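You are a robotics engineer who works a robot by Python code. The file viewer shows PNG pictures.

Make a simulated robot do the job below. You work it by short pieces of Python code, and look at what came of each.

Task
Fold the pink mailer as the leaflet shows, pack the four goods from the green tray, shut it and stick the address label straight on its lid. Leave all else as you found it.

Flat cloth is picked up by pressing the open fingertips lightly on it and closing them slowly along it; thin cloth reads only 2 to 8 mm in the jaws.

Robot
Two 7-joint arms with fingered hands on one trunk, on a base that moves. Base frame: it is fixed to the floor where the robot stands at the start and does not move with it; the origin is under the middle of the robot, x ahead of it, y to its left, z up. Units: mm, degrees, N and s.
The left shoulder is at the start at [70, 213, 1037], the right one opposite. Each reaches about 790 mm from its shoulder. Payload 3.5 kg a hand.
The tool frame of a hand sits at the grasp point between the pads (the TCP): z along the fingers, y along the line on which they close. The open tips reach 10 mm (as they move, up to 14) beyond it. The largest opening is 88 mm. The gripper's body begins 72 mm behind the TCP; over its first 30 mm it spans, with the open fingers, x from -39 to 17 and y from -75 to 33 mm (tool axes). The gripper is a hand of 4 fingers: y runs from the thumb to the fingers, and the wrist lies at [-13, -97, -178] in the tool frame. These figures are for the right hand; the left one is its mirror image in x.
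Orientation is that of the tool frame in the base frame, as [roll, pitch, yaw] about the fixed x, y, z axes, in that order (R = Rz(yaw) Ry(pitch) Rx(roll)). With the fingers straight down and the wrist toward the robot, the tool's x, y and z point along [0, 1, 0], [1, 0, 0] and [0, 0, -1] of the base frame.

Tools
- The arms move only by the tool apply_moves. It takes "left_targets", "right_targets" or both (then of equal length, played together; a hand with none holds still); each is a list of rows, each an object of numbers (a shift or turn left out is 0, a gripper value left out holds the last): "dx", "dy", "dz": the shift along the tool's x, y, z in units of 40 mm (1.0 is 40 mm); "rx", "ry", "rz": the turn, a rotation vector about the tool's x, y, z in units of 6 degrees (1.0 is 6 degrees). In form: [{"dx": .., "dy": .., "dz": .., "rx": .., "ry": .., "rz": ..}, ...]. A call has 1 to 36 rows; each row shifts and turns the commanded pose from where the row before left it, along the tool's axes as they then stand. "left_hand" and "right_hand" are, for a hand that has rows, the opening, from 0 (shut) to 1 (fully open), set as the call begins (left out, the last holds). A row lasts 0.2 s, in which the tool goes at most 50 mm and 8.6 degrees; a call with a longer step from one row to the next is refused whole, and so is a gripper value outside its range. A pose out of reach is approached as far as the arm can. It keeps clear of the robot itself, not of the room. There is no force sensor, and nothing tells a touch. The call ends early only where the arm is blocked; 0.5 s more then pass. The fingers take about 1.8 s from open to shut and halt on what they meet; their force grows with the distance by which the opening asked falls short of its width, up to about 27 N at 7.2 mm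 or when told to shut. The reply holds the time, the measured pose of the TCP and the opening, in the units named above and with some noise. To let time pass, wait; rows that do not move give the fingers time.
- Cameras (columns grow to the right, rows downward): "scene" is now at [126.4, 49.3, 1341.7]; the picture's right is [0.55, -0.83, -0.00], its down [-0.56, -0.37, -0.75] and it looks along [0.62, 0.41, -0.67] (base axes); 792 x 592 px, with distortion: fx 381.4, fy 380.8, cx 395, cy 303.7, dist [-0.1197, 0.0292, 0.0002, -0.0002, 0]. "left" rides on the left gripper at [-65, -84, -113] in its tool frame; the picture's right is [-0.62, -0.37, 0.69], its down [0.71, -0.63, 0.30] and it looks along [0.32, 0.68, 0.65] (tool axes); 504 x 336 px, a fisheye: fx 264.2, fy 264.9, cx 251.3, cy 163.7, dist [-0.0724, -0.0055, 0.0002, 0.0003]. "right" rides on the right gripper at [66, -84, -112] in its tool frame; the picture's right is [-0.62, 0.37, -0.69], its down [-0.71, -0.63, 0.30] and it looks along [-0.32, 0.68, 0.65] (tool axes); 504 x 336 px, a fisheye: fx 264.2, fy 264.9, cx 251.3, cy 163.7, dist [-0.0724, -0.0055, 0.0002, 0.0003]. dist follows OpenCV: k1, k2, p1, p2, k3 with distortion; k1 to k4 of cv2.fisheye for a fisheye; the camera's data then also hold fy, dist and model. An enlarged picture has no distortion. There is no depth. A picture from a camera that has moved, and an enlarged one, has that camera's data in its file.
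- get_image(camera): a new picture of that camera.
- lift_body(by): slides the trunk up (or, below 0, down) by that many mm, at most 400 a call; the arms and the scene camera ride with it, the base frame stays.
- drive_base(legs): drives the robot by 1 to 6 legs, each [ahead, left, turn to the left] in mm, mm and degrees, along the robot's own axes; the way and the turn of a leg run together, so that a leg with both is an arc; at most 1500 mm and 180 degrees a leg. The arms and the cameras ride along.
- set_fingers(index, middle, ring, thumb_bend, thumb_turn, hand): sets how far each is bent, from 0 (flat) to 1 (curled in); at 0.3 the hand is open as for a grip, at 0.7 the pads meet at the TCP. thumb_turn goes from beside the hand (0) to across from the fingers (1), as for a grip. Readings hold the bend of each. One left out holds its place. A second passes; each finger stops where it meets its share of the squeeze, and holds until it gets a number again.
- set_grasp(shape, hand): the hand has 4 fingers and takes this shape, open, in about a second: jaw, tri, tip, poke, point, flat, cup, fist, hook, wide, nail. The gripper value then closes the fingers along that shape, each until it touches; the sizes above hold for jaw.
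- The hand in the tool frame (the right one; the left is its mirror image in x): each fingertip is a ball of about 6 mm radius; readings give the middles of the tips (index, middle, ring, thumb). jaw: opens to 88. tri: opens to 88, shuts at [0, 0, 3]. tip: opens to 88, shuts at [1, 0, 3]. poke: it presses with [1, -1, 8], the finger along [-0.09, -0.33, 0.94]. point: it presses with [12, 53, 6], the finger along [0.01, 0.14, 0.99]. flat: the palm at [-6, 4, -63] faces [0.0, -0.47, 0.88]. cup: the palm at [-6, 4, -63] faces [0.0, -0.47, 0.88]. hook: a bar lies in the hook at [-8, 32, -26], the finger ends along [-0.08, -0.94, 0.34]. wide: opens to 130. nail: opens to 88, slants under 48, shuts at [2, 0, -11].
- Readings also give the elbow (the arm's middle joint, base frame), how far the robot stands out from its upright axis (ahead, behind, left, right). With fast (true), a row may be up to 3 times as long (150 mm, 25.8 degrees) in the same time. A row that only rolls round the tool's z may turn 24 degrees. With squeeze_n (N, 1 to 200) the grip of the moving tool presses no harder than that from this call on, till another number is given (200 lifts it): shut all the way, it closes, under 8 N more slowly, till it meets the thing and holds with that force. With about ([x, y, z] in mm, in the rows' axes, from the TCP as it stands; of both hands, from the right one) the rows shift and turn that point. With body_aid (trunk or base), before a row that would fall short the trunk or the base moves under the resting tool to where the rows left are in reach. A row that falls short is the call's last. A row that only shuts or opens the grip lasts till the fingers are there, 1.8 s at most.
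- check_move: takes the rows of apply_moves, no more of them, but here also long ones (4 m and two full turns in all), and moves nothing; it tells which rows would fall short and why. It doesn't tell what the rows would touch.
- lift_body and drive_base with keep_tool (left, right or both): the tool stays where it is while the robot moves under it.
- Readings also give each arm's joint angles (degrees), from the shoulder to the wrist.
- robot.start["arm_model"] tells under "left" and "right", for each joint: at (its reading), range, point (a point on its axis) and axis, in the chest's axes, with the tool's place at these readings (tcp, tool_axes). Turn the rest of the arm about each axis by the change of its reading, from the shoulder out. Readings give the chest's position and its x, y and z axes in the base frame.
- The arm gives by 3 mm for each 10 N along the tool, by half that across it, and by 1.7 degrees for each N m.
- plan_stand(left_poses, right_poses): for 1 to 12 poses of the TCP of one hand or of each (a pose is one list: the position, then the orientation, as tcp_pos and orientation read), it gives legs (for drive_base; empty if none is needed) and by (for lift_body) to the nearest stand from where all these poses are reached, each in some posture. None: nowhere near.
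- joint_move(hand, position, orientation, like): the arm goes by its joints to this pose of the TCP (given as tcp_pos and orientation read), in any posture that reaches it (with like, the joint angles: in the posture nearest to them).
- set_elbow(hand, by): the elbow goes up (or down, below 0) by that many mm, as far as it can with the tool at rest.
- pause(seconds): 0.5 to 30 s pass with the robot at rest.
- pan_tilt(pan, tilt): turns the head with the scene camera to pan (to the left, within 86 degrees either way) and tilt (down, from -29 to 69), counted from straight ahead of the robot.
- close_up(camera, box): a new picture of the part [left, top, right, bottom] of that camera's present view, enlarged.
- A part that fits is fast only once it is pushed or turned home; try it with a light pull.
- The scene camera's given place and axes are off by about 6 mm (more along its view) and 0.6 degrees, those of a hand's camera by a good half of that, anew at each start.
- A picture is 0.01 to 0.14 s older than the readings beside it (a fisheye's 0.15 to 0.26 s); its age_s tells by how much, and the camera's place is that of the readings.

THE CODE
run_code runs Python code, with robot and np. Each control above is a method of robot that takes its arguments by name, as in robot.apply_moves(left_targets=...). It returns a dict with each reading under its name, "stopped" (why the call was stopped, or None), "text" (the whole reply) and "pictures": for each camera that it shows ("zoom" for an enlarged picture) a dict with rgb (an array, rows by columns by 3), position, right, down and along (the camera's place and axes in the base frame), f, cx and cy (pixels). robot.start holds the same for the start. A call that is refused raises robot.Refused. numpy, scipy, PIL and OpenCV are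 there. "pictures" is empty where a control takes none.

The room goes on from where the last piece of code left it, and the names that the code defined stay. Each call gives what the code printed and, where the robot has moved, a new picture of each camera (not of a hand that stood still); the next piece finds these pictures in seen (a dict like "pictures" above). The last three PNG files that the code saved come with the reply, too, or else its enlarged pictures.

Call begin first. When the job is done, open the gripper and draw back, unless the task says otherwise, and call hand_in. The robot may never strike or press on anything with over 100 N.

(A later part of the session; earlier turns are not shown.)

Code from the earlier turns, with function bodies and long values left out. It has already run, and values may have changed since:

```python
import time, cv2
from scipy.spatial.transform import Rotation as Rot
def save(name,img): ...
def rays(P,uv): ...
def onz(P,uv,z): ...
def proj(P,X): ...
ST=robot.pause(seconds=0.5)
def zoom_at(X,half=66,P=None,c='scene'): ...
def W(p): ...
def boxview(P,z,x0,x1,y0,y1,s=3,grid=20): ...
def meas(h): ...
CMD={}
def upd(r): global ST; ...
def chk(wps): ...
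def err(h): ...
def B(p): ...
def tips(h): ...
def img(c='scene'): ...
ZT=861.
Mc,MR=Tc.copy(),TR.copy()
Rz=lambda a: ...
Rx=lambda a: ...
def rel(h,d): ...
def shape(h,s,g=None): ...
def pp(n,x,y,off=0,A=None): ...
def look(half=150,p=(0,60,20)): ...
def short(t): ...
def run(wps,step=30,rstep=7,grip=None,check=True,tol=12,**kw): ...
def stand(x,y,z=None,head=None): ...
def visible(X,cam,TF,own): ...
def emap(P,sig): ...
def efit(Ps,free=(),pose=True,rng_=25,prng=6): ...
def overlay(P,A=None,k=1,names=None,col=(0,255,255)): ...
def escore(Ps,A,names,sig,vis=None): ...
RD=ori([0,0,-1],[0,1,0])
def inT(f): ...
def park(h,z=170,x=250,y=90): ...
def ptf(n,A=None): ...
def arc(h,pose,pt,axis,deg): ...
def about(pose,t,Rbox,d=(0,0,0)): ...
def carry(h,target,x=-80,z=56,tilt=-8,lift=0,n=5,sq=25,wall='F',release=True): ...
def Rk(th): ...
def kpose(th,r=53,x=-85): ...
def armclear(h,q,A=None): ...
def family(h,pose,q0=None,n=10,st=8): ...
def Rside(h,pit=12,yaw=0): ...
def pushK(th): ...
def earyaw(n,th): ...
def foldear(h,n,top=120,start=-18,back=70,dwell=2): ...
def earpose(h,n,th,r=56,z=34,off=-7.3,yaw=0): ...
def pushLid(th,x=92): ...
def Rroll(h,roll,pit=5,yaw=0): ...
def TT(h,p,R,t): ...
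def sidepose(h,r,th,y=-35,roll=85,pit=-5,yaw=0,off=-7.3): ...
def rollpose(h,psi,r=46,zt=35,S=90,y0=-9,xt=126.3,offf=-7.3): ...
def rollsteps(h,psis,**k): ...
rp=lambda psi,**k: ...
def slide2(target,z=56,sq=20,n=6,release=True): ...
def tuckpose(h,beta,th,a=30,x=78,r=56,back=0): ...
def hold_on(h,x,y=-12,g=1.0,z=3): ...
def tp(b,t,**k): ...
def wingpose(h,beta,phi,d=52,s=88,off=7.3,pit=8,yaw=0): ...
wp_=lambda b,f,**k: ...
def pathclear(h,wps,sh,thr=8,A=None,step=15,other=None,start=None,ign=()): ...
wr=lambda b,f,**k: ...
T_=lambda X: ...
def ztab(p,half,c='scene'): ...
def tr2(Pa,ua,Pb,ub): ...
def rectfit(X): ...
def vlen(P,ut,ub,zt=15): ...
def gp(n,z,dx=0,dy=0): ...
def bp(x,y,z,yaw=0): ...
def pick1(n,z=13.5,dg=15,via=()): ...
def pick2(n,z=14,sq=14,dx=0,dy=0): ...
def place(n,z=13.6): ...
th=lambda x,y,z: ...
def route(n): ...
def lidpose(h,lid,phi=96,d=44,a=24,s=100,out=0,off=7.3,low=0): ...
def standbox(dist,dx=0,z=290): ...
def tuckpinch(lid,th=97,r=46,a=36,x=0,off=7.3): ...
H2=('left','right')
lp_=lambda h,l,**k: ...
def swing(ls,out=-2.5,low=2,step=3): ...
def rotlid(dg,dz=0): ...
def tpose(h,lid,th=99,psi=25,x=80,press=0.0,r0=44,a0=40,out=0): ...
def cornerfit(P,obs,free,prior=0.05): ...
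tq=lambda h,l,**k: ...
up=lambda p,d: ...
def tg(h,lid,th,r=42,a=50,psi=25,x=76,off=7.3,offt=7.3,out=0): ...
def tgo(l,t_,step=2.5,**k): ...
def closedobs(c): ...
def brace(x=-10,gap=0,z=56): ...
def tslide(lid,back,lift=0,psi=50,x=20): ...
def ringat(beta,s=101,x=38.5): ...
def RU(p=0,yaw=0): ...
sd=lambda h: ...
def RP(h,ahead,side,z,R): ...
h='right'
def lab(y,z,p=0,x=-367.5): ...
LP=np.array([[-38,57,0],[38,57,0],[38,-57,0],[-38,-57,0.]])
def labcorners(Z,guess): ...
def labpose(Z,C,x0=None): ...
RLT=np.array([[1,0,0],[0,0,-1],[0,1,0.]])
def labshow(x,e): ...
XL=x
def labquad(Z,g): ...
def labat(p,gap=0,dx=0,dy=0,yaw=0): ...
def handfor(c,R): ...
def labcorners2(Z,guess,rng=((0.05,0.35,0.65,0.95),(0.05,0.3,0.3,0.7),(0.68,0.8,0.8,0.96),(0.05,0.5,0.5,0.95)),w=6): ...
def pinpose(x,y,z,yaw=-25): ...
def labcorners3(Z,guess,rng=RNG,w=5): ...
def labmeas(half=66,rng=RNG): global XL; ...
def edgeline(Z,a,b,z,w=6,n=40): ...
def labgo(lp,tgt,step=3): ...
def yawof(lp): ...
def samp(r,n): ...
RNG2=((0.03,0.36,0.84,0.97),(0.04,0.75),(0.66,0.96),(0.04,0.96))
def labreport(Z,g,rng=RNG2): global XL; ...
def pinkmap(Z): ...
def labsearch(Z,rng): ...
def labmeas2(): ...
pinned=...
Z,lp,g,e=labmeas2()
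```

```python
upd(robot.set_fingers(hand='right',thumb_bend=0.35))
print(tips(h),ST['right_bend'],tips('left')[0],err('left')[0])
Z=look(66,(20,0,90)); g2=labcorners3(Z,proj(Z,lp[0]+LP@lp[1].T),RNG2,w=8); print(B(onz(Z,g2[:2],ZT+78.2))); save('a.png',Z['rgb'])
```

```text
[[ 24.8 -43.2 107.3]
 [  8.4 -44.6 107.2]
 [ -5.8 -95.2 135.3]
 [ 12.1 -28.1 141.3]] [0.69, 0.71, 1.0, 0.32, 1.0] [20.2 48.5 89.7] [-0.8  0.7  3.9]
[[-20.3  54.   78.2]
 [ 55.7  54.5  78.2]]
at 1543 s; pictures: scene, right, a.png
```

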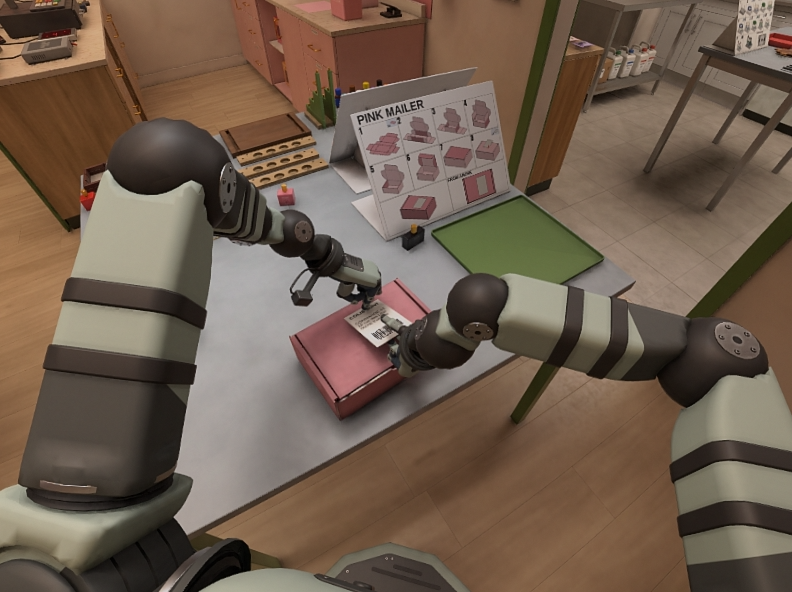

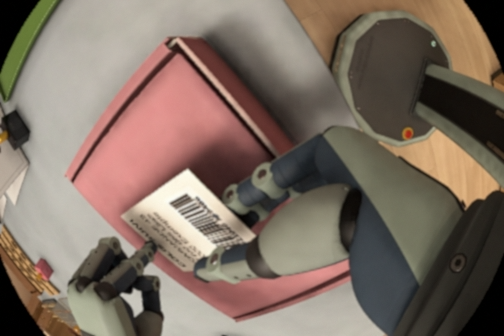

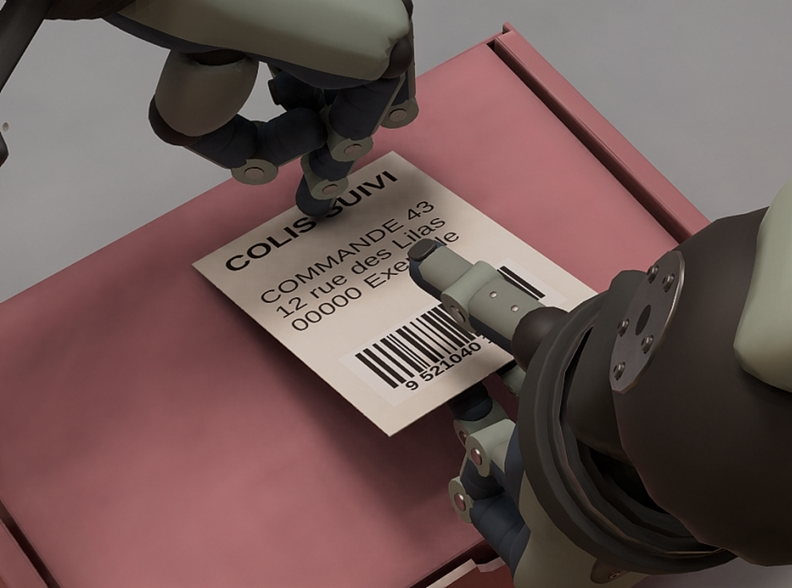

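```python
wp=[rel(h,d) for d in ([0,-8,-3],[0,-17,-8],[0,-28,-12],[0,-45,-12])]
print(pathclear(h,wp,'shut',10,step=3),short(chk({h:wp})))
lw=[pinpose(21,46.5,z) for z in (85.7,85,84.3,84)]
run({h:wp[:2],'left':lw[:2]},step=1.5)
Z=look(66,(20,0,90)); save('a.png',Z['rgb']); print(tips(h)[:2],tips('left')[0],err('left')[0])
run({h:wp[2:],'left':lw[2:]},step=2)
Z=look(66,(20,0,90)); save('b.png',Z['rgb']); print(tips(h)[:2],tips('left')[0],err('left')[0])
```

```text
{'F': (('mid2', 1.2), [18.0, -73.0, 100.0]), 'Lid': (('mid2', 8.9), [18.0, -68.0, 102.0]), 'T': (('mid2', 8.9), [18.0, -68.0, 102.0])} every row is in reach
[[ 25.9 -57.2  99.1]
 [  9.  -59.9  97.8]] [20.3 47.6 89. ] [ 0.5 -0.1  3.1]
[[ 24.3 -85.   98.1]
 [  8.8 -86.7  95. ]] [22.  45.1 85.8] [-0.4 -1.4  1.9]
at 1550 s; pictures: scene, right, a.png, b.png
```

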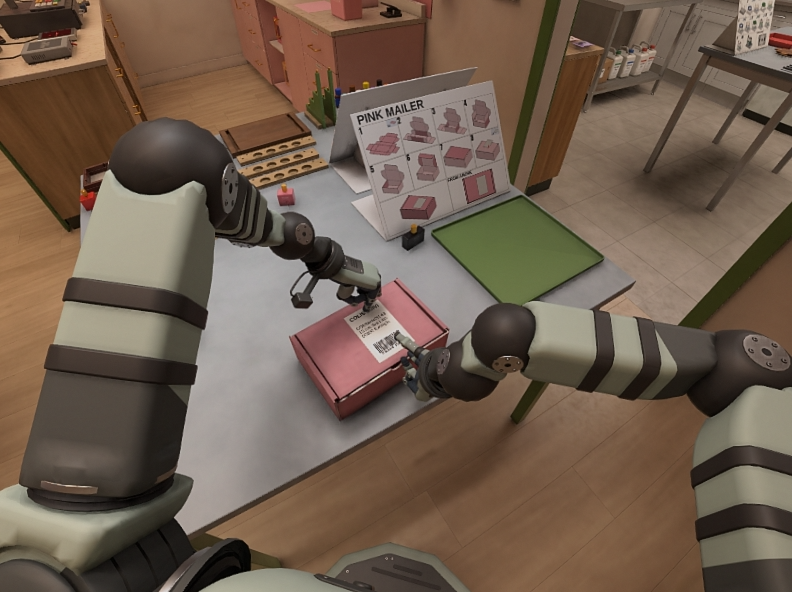

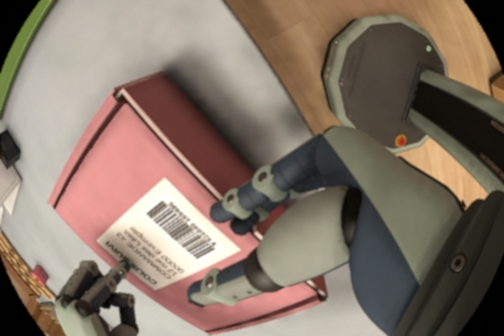

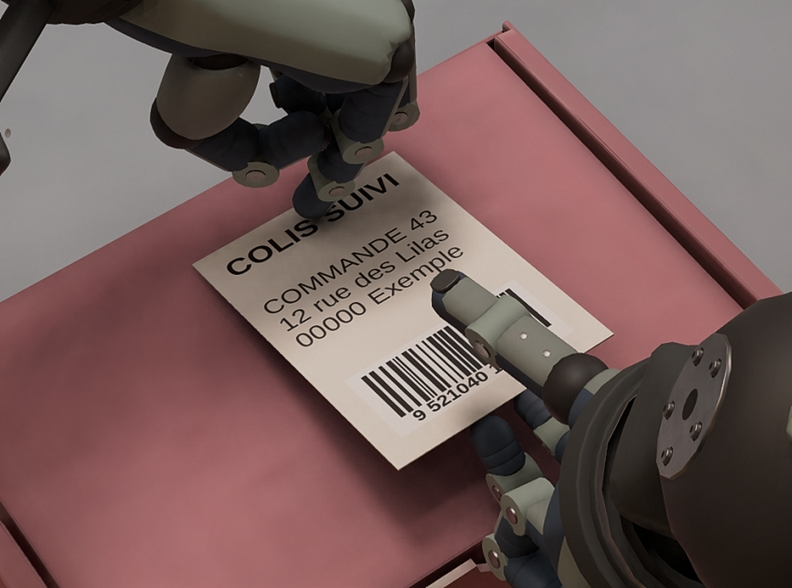

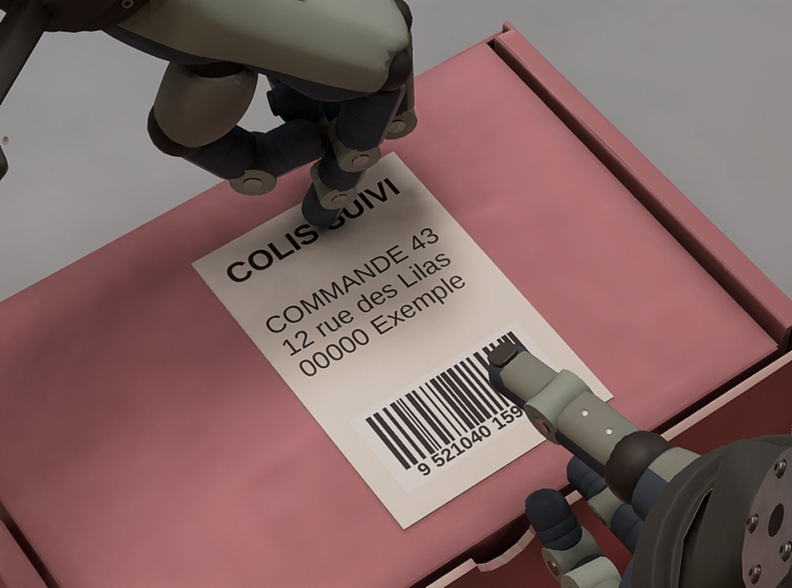

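```python
run({h:[rel(h,[10,-35,25])]},step=12)
print(short(chk({h:[rel(h,[170,-30,50])]})))
run({h:[rel(h,[170,-30,50])]},step=25)
run({'left':[rel('left',[0,0,25])]},step=5); run({'left':[pinpose(-40,110,150)]},step=20)
def labfinal(gs=None):
    Z=look(90,(5,0,70)); R,t=ptf('Lid'); nrm=MR@R[:,2]; O=W(pp('Lid',0,230,-1.4))
    def onlid(uv): D=rays(Z,np.array(uv,float)); o=np.array(Z['position']); return B(o+D*(((O-o)@nrm)/(D@nrm))[:,None])
    g=proj(Z,W(np.array([pp('Lid',x,153+75.6-y,-1.4) for x,y in [(-20.4,54.3),(55.6,54.3),(55.6,-59.7),(-20.4,-59.7)]])))
    for w in (7,4): g=labcorners3(Z,g,((0.04,0.96),)*4,w=w)
    C=onlid(g); print('label corners',C[:,:2].round(1).tolist(),'centre',C.mean(0)[:2].round(1),rectfit(C))
    I=Z['rgb'].copy(); save('a.png',np.clip(I*1.2,0,255)); save('b.png',boxview(Z,ZT+76.5,-130,130,-95,95,3,20)); return Z,C
Zf,C=labfinal()
```

```text
every row is in reach
label corners [[-20.0, 53.9], [55.9, 53.9], [56.4, -59.4], [-19.6, -59.3]] centre [18.2 -2.7] (array([18.2, -2.7]), np.float64(76.0), np.float64(-0.1), np.float64(113.3), np.float64(-89.8))
at 1556 s; pictures: scene, right, left, a.png, b.png
```

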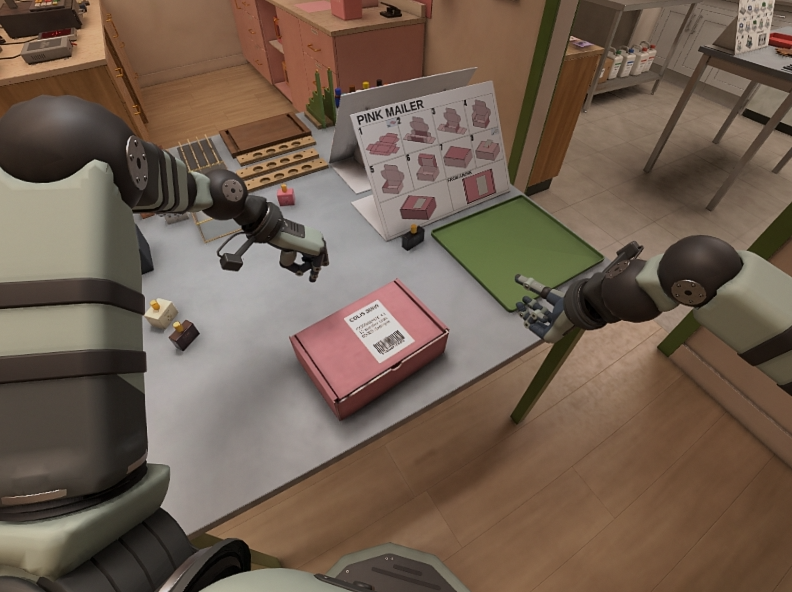

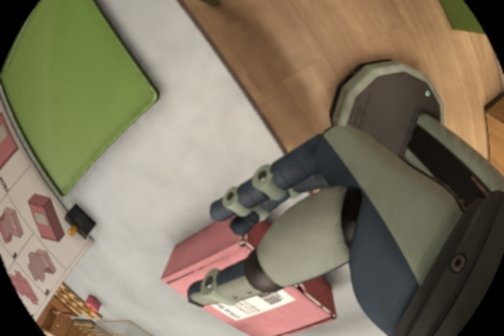

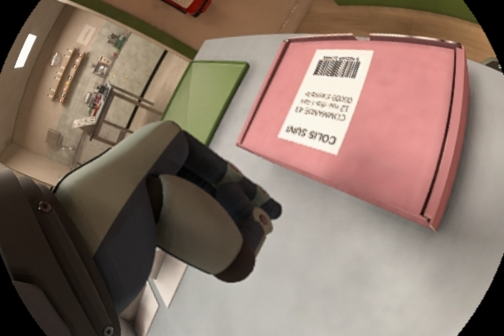

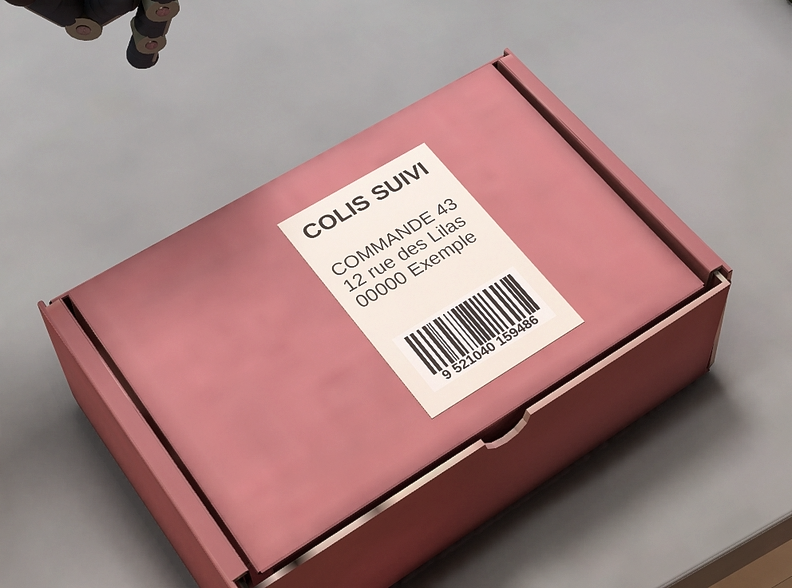

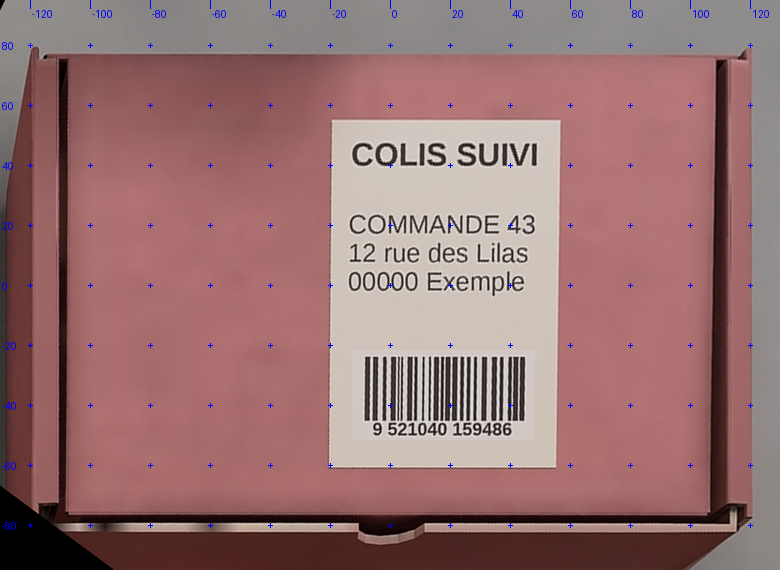

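```python
tpk=np.array(ST['left_fingertips'][0])
zl_=lambda y: 79.1-(75.6-y)*0.038
pts=[(18,-3),(18,25),(18,45),(-10,44),(46,44),(46,14),(-10,14),(-10,-20),(46,-20),(18,-30),(46,-50),(18,-50),(-10,-50)]
print(short(chk({'left':[pinpose(x,y,zl_(y)+3) for x,y in pts]})))
run({'left':[pinpose(18,-3,110)]},step=25)
for x,y in pts:
    run({'left':[pinpose(x,y,zl_(y)+16)]},step=15)
    run({'left':[pinpose(x,y,zl_(y)+2.8)]},step=3.5); upd(robot.pause(seconds=0.8))
    print((x,y),tips('left')[0],err('left')[0])
    run({'left':[pinpose(x,y,zl_(y)+16)]},step=7)
run({'left':[pinpose(-10,-20,120),pinpose(-40,110,150)]},step=25)
Zf,C=labfinal()
```

```text
every row is in reach
(18, -3) [17.3 -3.9 82. ] [ 0.2 -0.9  2.2]
(18, 25) [16.9 24.3 83.2] [ 0.1 -1.   2.1]
(18, 45) [18.  45.1 85.4] [ 0.7 -0.3  2.9]
(-10, 44) [-8.4 43.6 84. ] [ 2.  -0.7  1.8]
(46, 44) [45.8 42.6 85. ] [ 0.6 -1.3  2.2]
(46, 14) [47.6 12.7 84. ] [ 1.1 -0.9  2.9]
(-10, 14) [-11.3  13.   83.7] [ 0.7 -1.3  2.7]
(-10, -20) [-10.3 -19.5  82.1] [0.5 0.1 2.1]
(46, -20) [ 45.2 -21.1  82.7] [ 0.4 -1.2  3.3]
(18, -30) [ 17.8 -30.2  83.3] [0.7 0.1 3.4]
(46, -50) [ 46.7 -50.7  81.3] [ 1.  -0.3  2.7]
(18, -50) [ 17.7 -50.2  81.7] [-0.   0.2  3.1]
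(-10, -50) [-12.1 -49.2  82.7] [0.  0.1 3.6]
label corners [[-20.2, 54.0], [55.7, 54.0], [56.2, -59.3], [-19.9, -59.3]] centre [17.9 -2.7] (array([17.9, -2.7]), np.float64(76.0), np.float64(0.0), np.float64(113.3), np.float64(-89.8))
at 1613 s; pictures: scene, a.png, b.png
```

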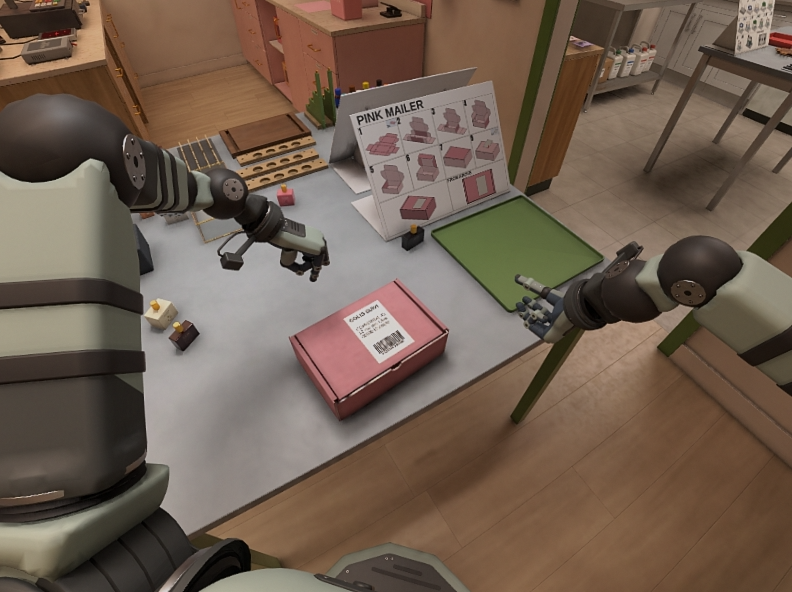

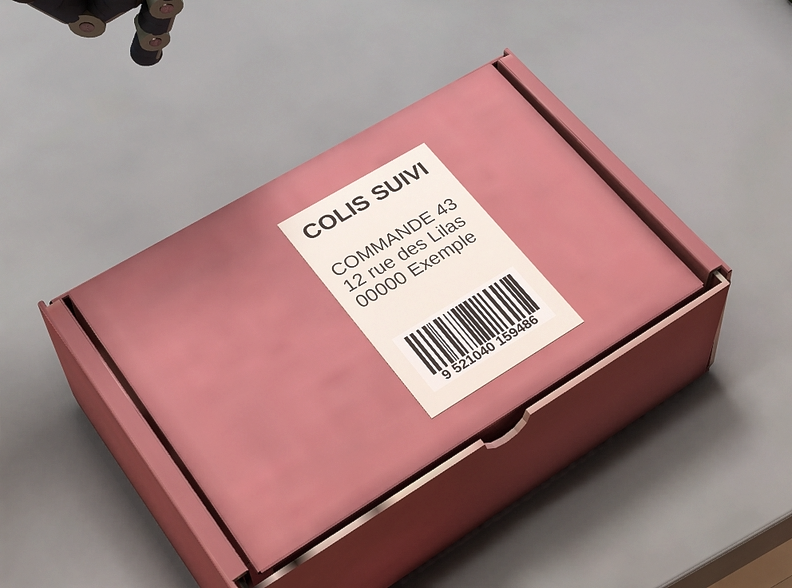

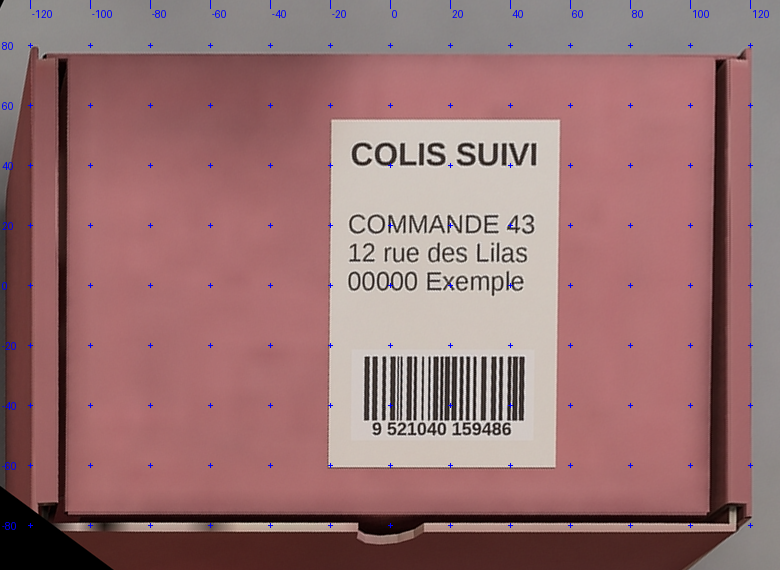

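```python
run({'left':[pinpose(18,-3,110)]},step=25); run({'left':[pinpose(18,-3,zl_(-3)+14)]},step=10)
run({'left':[pinpose(18,-3,zl_(-3)+0.0)]},step=3); upd(robot.pause(seconds=2.0)); print(tips('left')[0],err('left')[0])
run({'left':[pinpose(18,-3,zl_(-3)+3.2)]},step=2)
run({'left':[pinpose(22.5,3,zl_(3)+3.2)]},step=1.2); print(tips('left')[0],err('left')[0])
run({'left':[rel('left',[0,0,15])]},step=4); run({'left':[pinpose(-10,20,125),pinpose(-40,110,150)]},step=25)
Z0=Zf; Zf,C=labfinal()
X=edgeline(Zf,(-90,76.7,78.5),(90,76.7,78.5),78.5); print('hinge',np.polyfit(X[:,0],X[:,1],1).round(4).tolist())
X=edgeline(Z0,(-90,76.7,78.5),(90,76.7,78.5),78.5); print('hinge before',np.polyfit(X[:,0],X[:,1],1).round(4).tolist())
```

```text
[18.8 -4.  83.7] [ 1.4 -0.7  5. ]
[23.3  0.8 82.6] [-0.3 -2.1  2.9]
label corners [[-20.1, 54.1], [55.8, 54.1], [56.2, -59.4], [-19.8, -59.3]] centre [18.  -2.6] (array([18. , -2.6]), np.float64(75.9), np.float64(-0.0), np.float64(113.4), np.float64(-89.8))
hinge [-0.0012, 75.6605]
hinge before [-0.0011, 75.6337]
at 1625 s; pictures: scene, a.png, b.png
```

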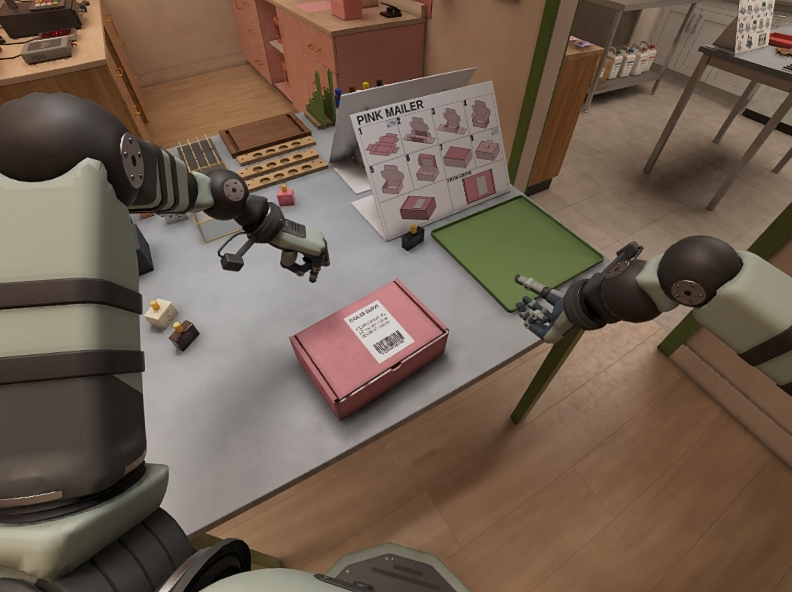

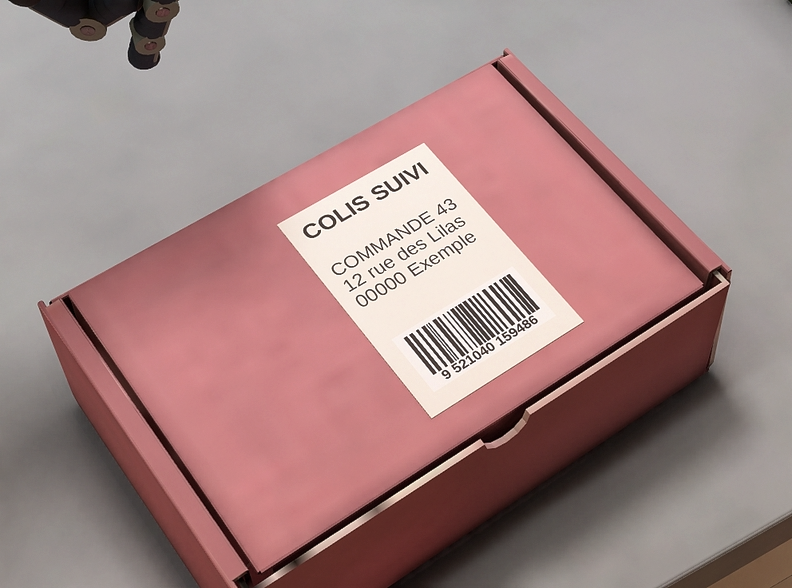

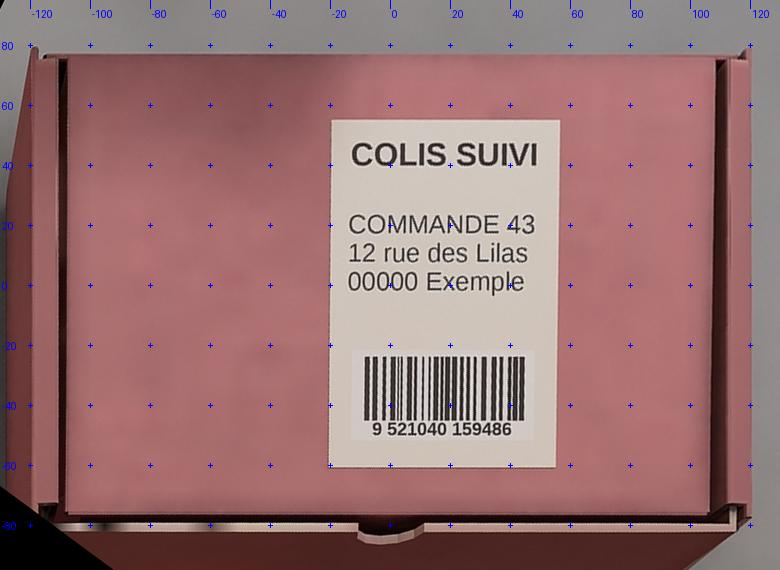

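```python
run({'left':[pinpose(18,46,110)]},step=25)
for x in (18,-9,45):
    run({'left':[pinpose(x,46,zl_(46)+16)]},step=15); run({'left':[pinpose(x,46,zl_(46)+3.0)]},step=3.5)
    run({'left':[pinpose(x,-52,zl_(-52)+3.0)]},step=4); print(x,tips('left')[0],err('left')[0])
    run({'left':[pinpose(x,-52,zl_(-52)+18)]},step=6)
run({'left':[pinpose(0,0,130),pinpose(-60,110,170)]},step=25)
Zf,C=labfinal()
X=edgeline(Zf,(-90,76.7,78.5),(90,76.7,78.5),78.5); print('hinge',np.polyfit(X[:,0],X[:,1],1).round(4).tolist())
```

```text
18 [ 20.3 -53.2  80. ] [-0.  -0.4  3.1]
-9 [ -8.9 -56.   83.4] [ 1.3 -3.8  3.6]
45 [ 45.3 -57.9  81. ] [ 0.3 -5.3  2.4]
label corners [[-20.2, 53.9], [55.7, 53.9], [56.1, -59.4], [-19.9, -59.4]] centre [17.9 -2.7] (array([17.9, -2.7]), np.float64(76.0), np.float64(0.0), np.float64(113.3), np.float64(-89.8))
hinge [-0.0015, 75.5493]
at 1658 s; pictures: scene, left, a.png, b.png
```

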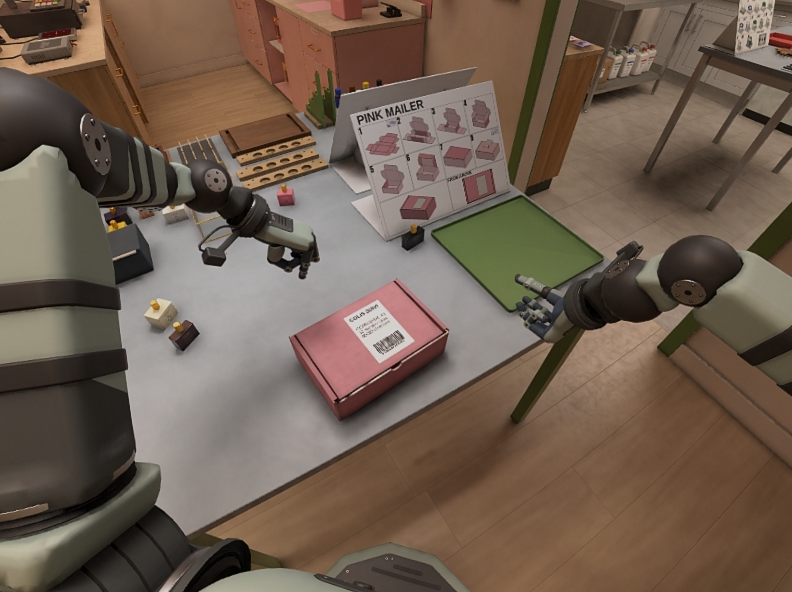

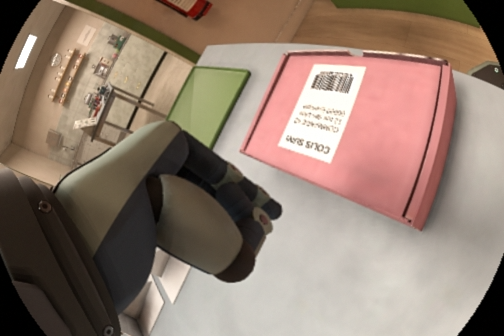

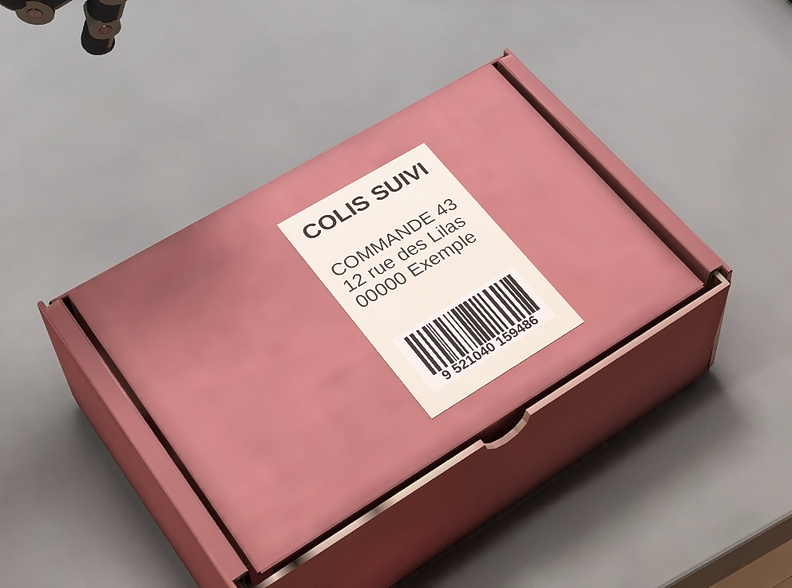

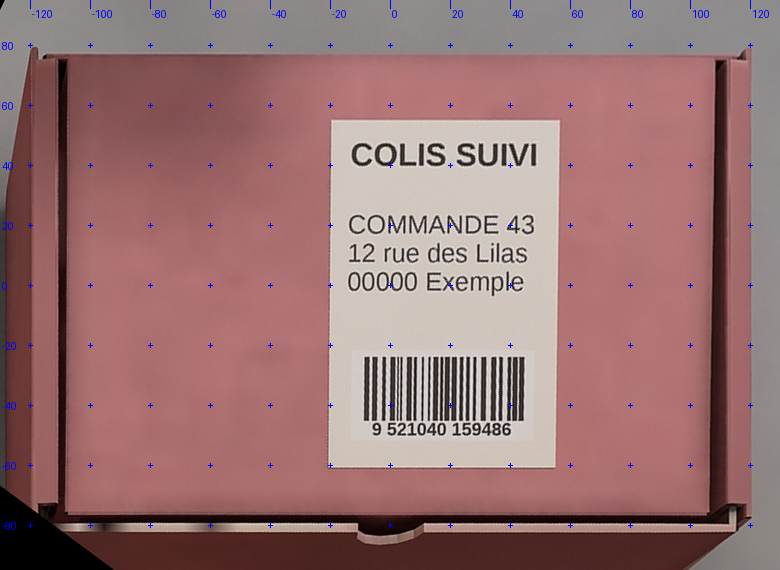

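```python
run({'left':[RP('left',440,420,230,Rz(10)@Rx(20)@RD)]},step=30)
print(short(chk({h:[rel(h,[20,-20,70])]}))); run({h:[rel(h,[20,-20,70])]},step=25)
for h_ in H2: shape(h_,'jaw',1.0)
stand(-150,-480,None,-20)
upd(robot.pan_tilt(pan=10,tilt=42)); upd(robot.pause(seconds=25))
print(ST['stands out'],inT(lambda:[B(CMD[h_][0]) for h_ in H2]),ST['left_finger_gap'],ST['right_finger_gap'])
Ze=look(80,(0,0,55)); save('a.png',np.clip(Ze['rgb']*1.2,0,255)); save('b.png',overlay(Ze))
P0=robot.start['pictures']['scene']; P1=img('scene')
tv_=lambda P: inT(lambda:boxview(P,ZT+10,-500,700,-20,1000,0.65,0))
save('c.png',np.hstack([tv_(P0),tv_(P1)]))
```

```text
every row is in reach
stand [-148.8 -478.3  338.6] -20.5
[578.0, 265.0, 524.0, 458.0] [array([-385.6,   74.9,  234. ]), array([145.5,   1.8, 244.1])] 88.0 87.5
at 1695 s; pictures: scene, right, left, a.png, b.png, c.png
```

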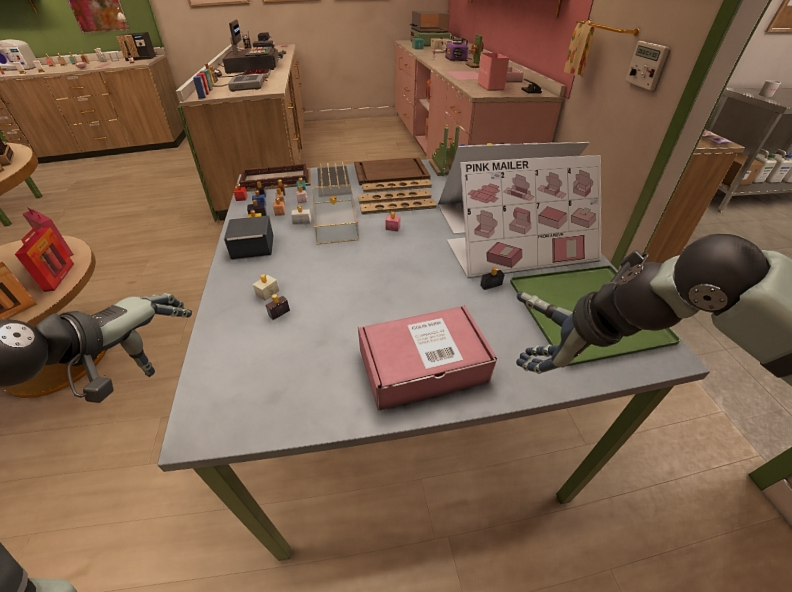

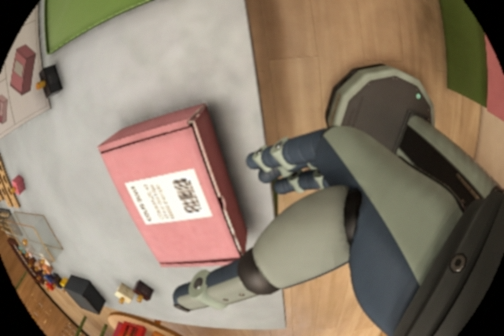

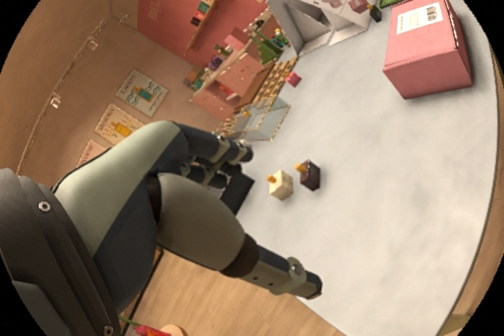

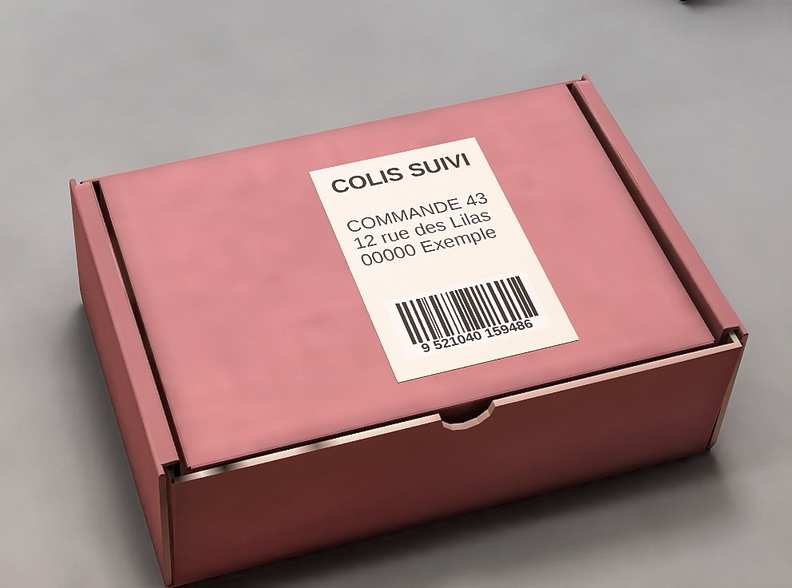

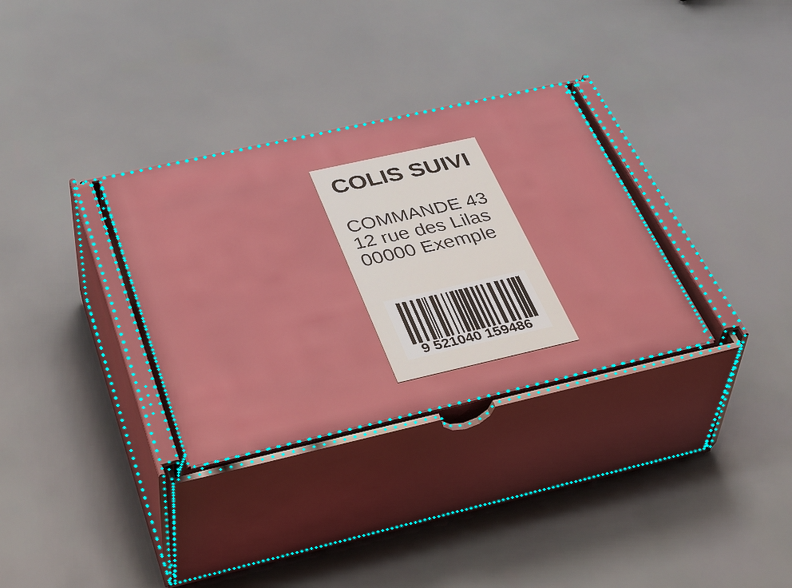

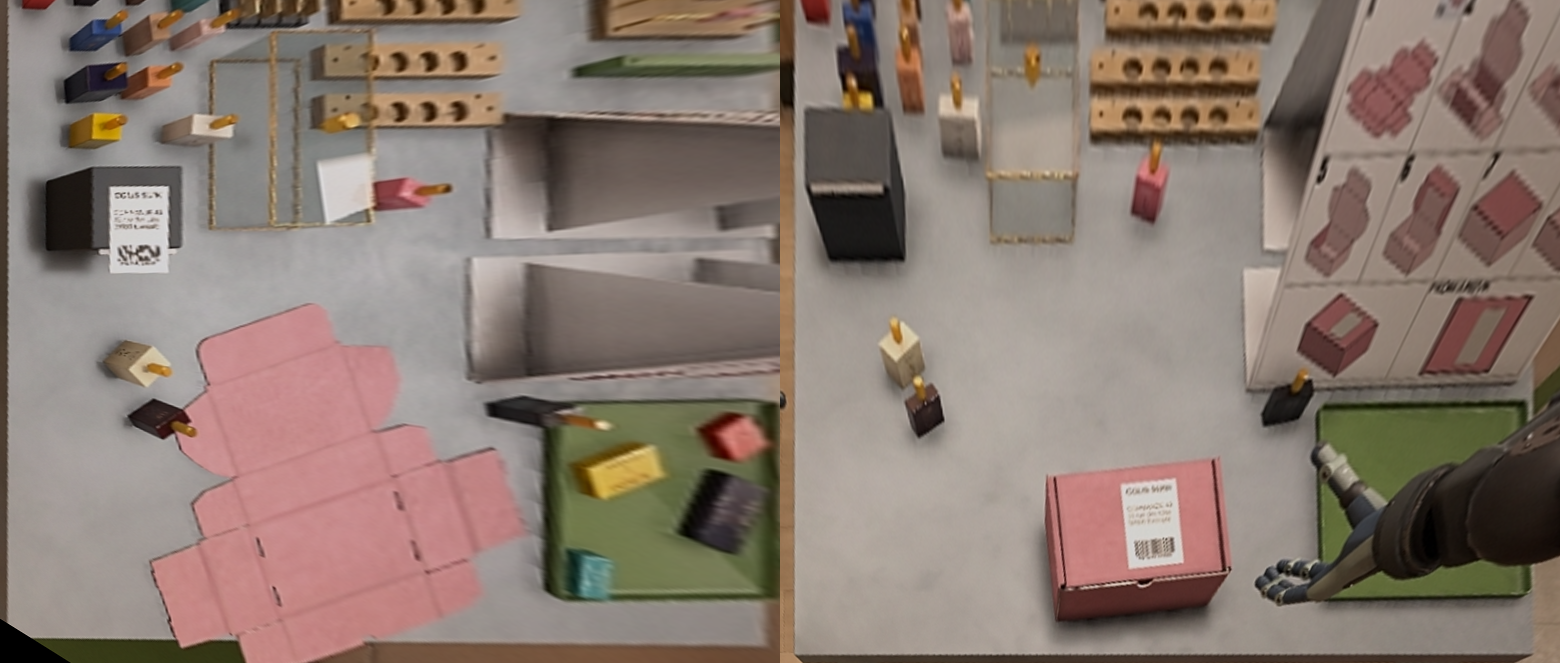

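Request:
hand_in()

```text
Handed in.
```

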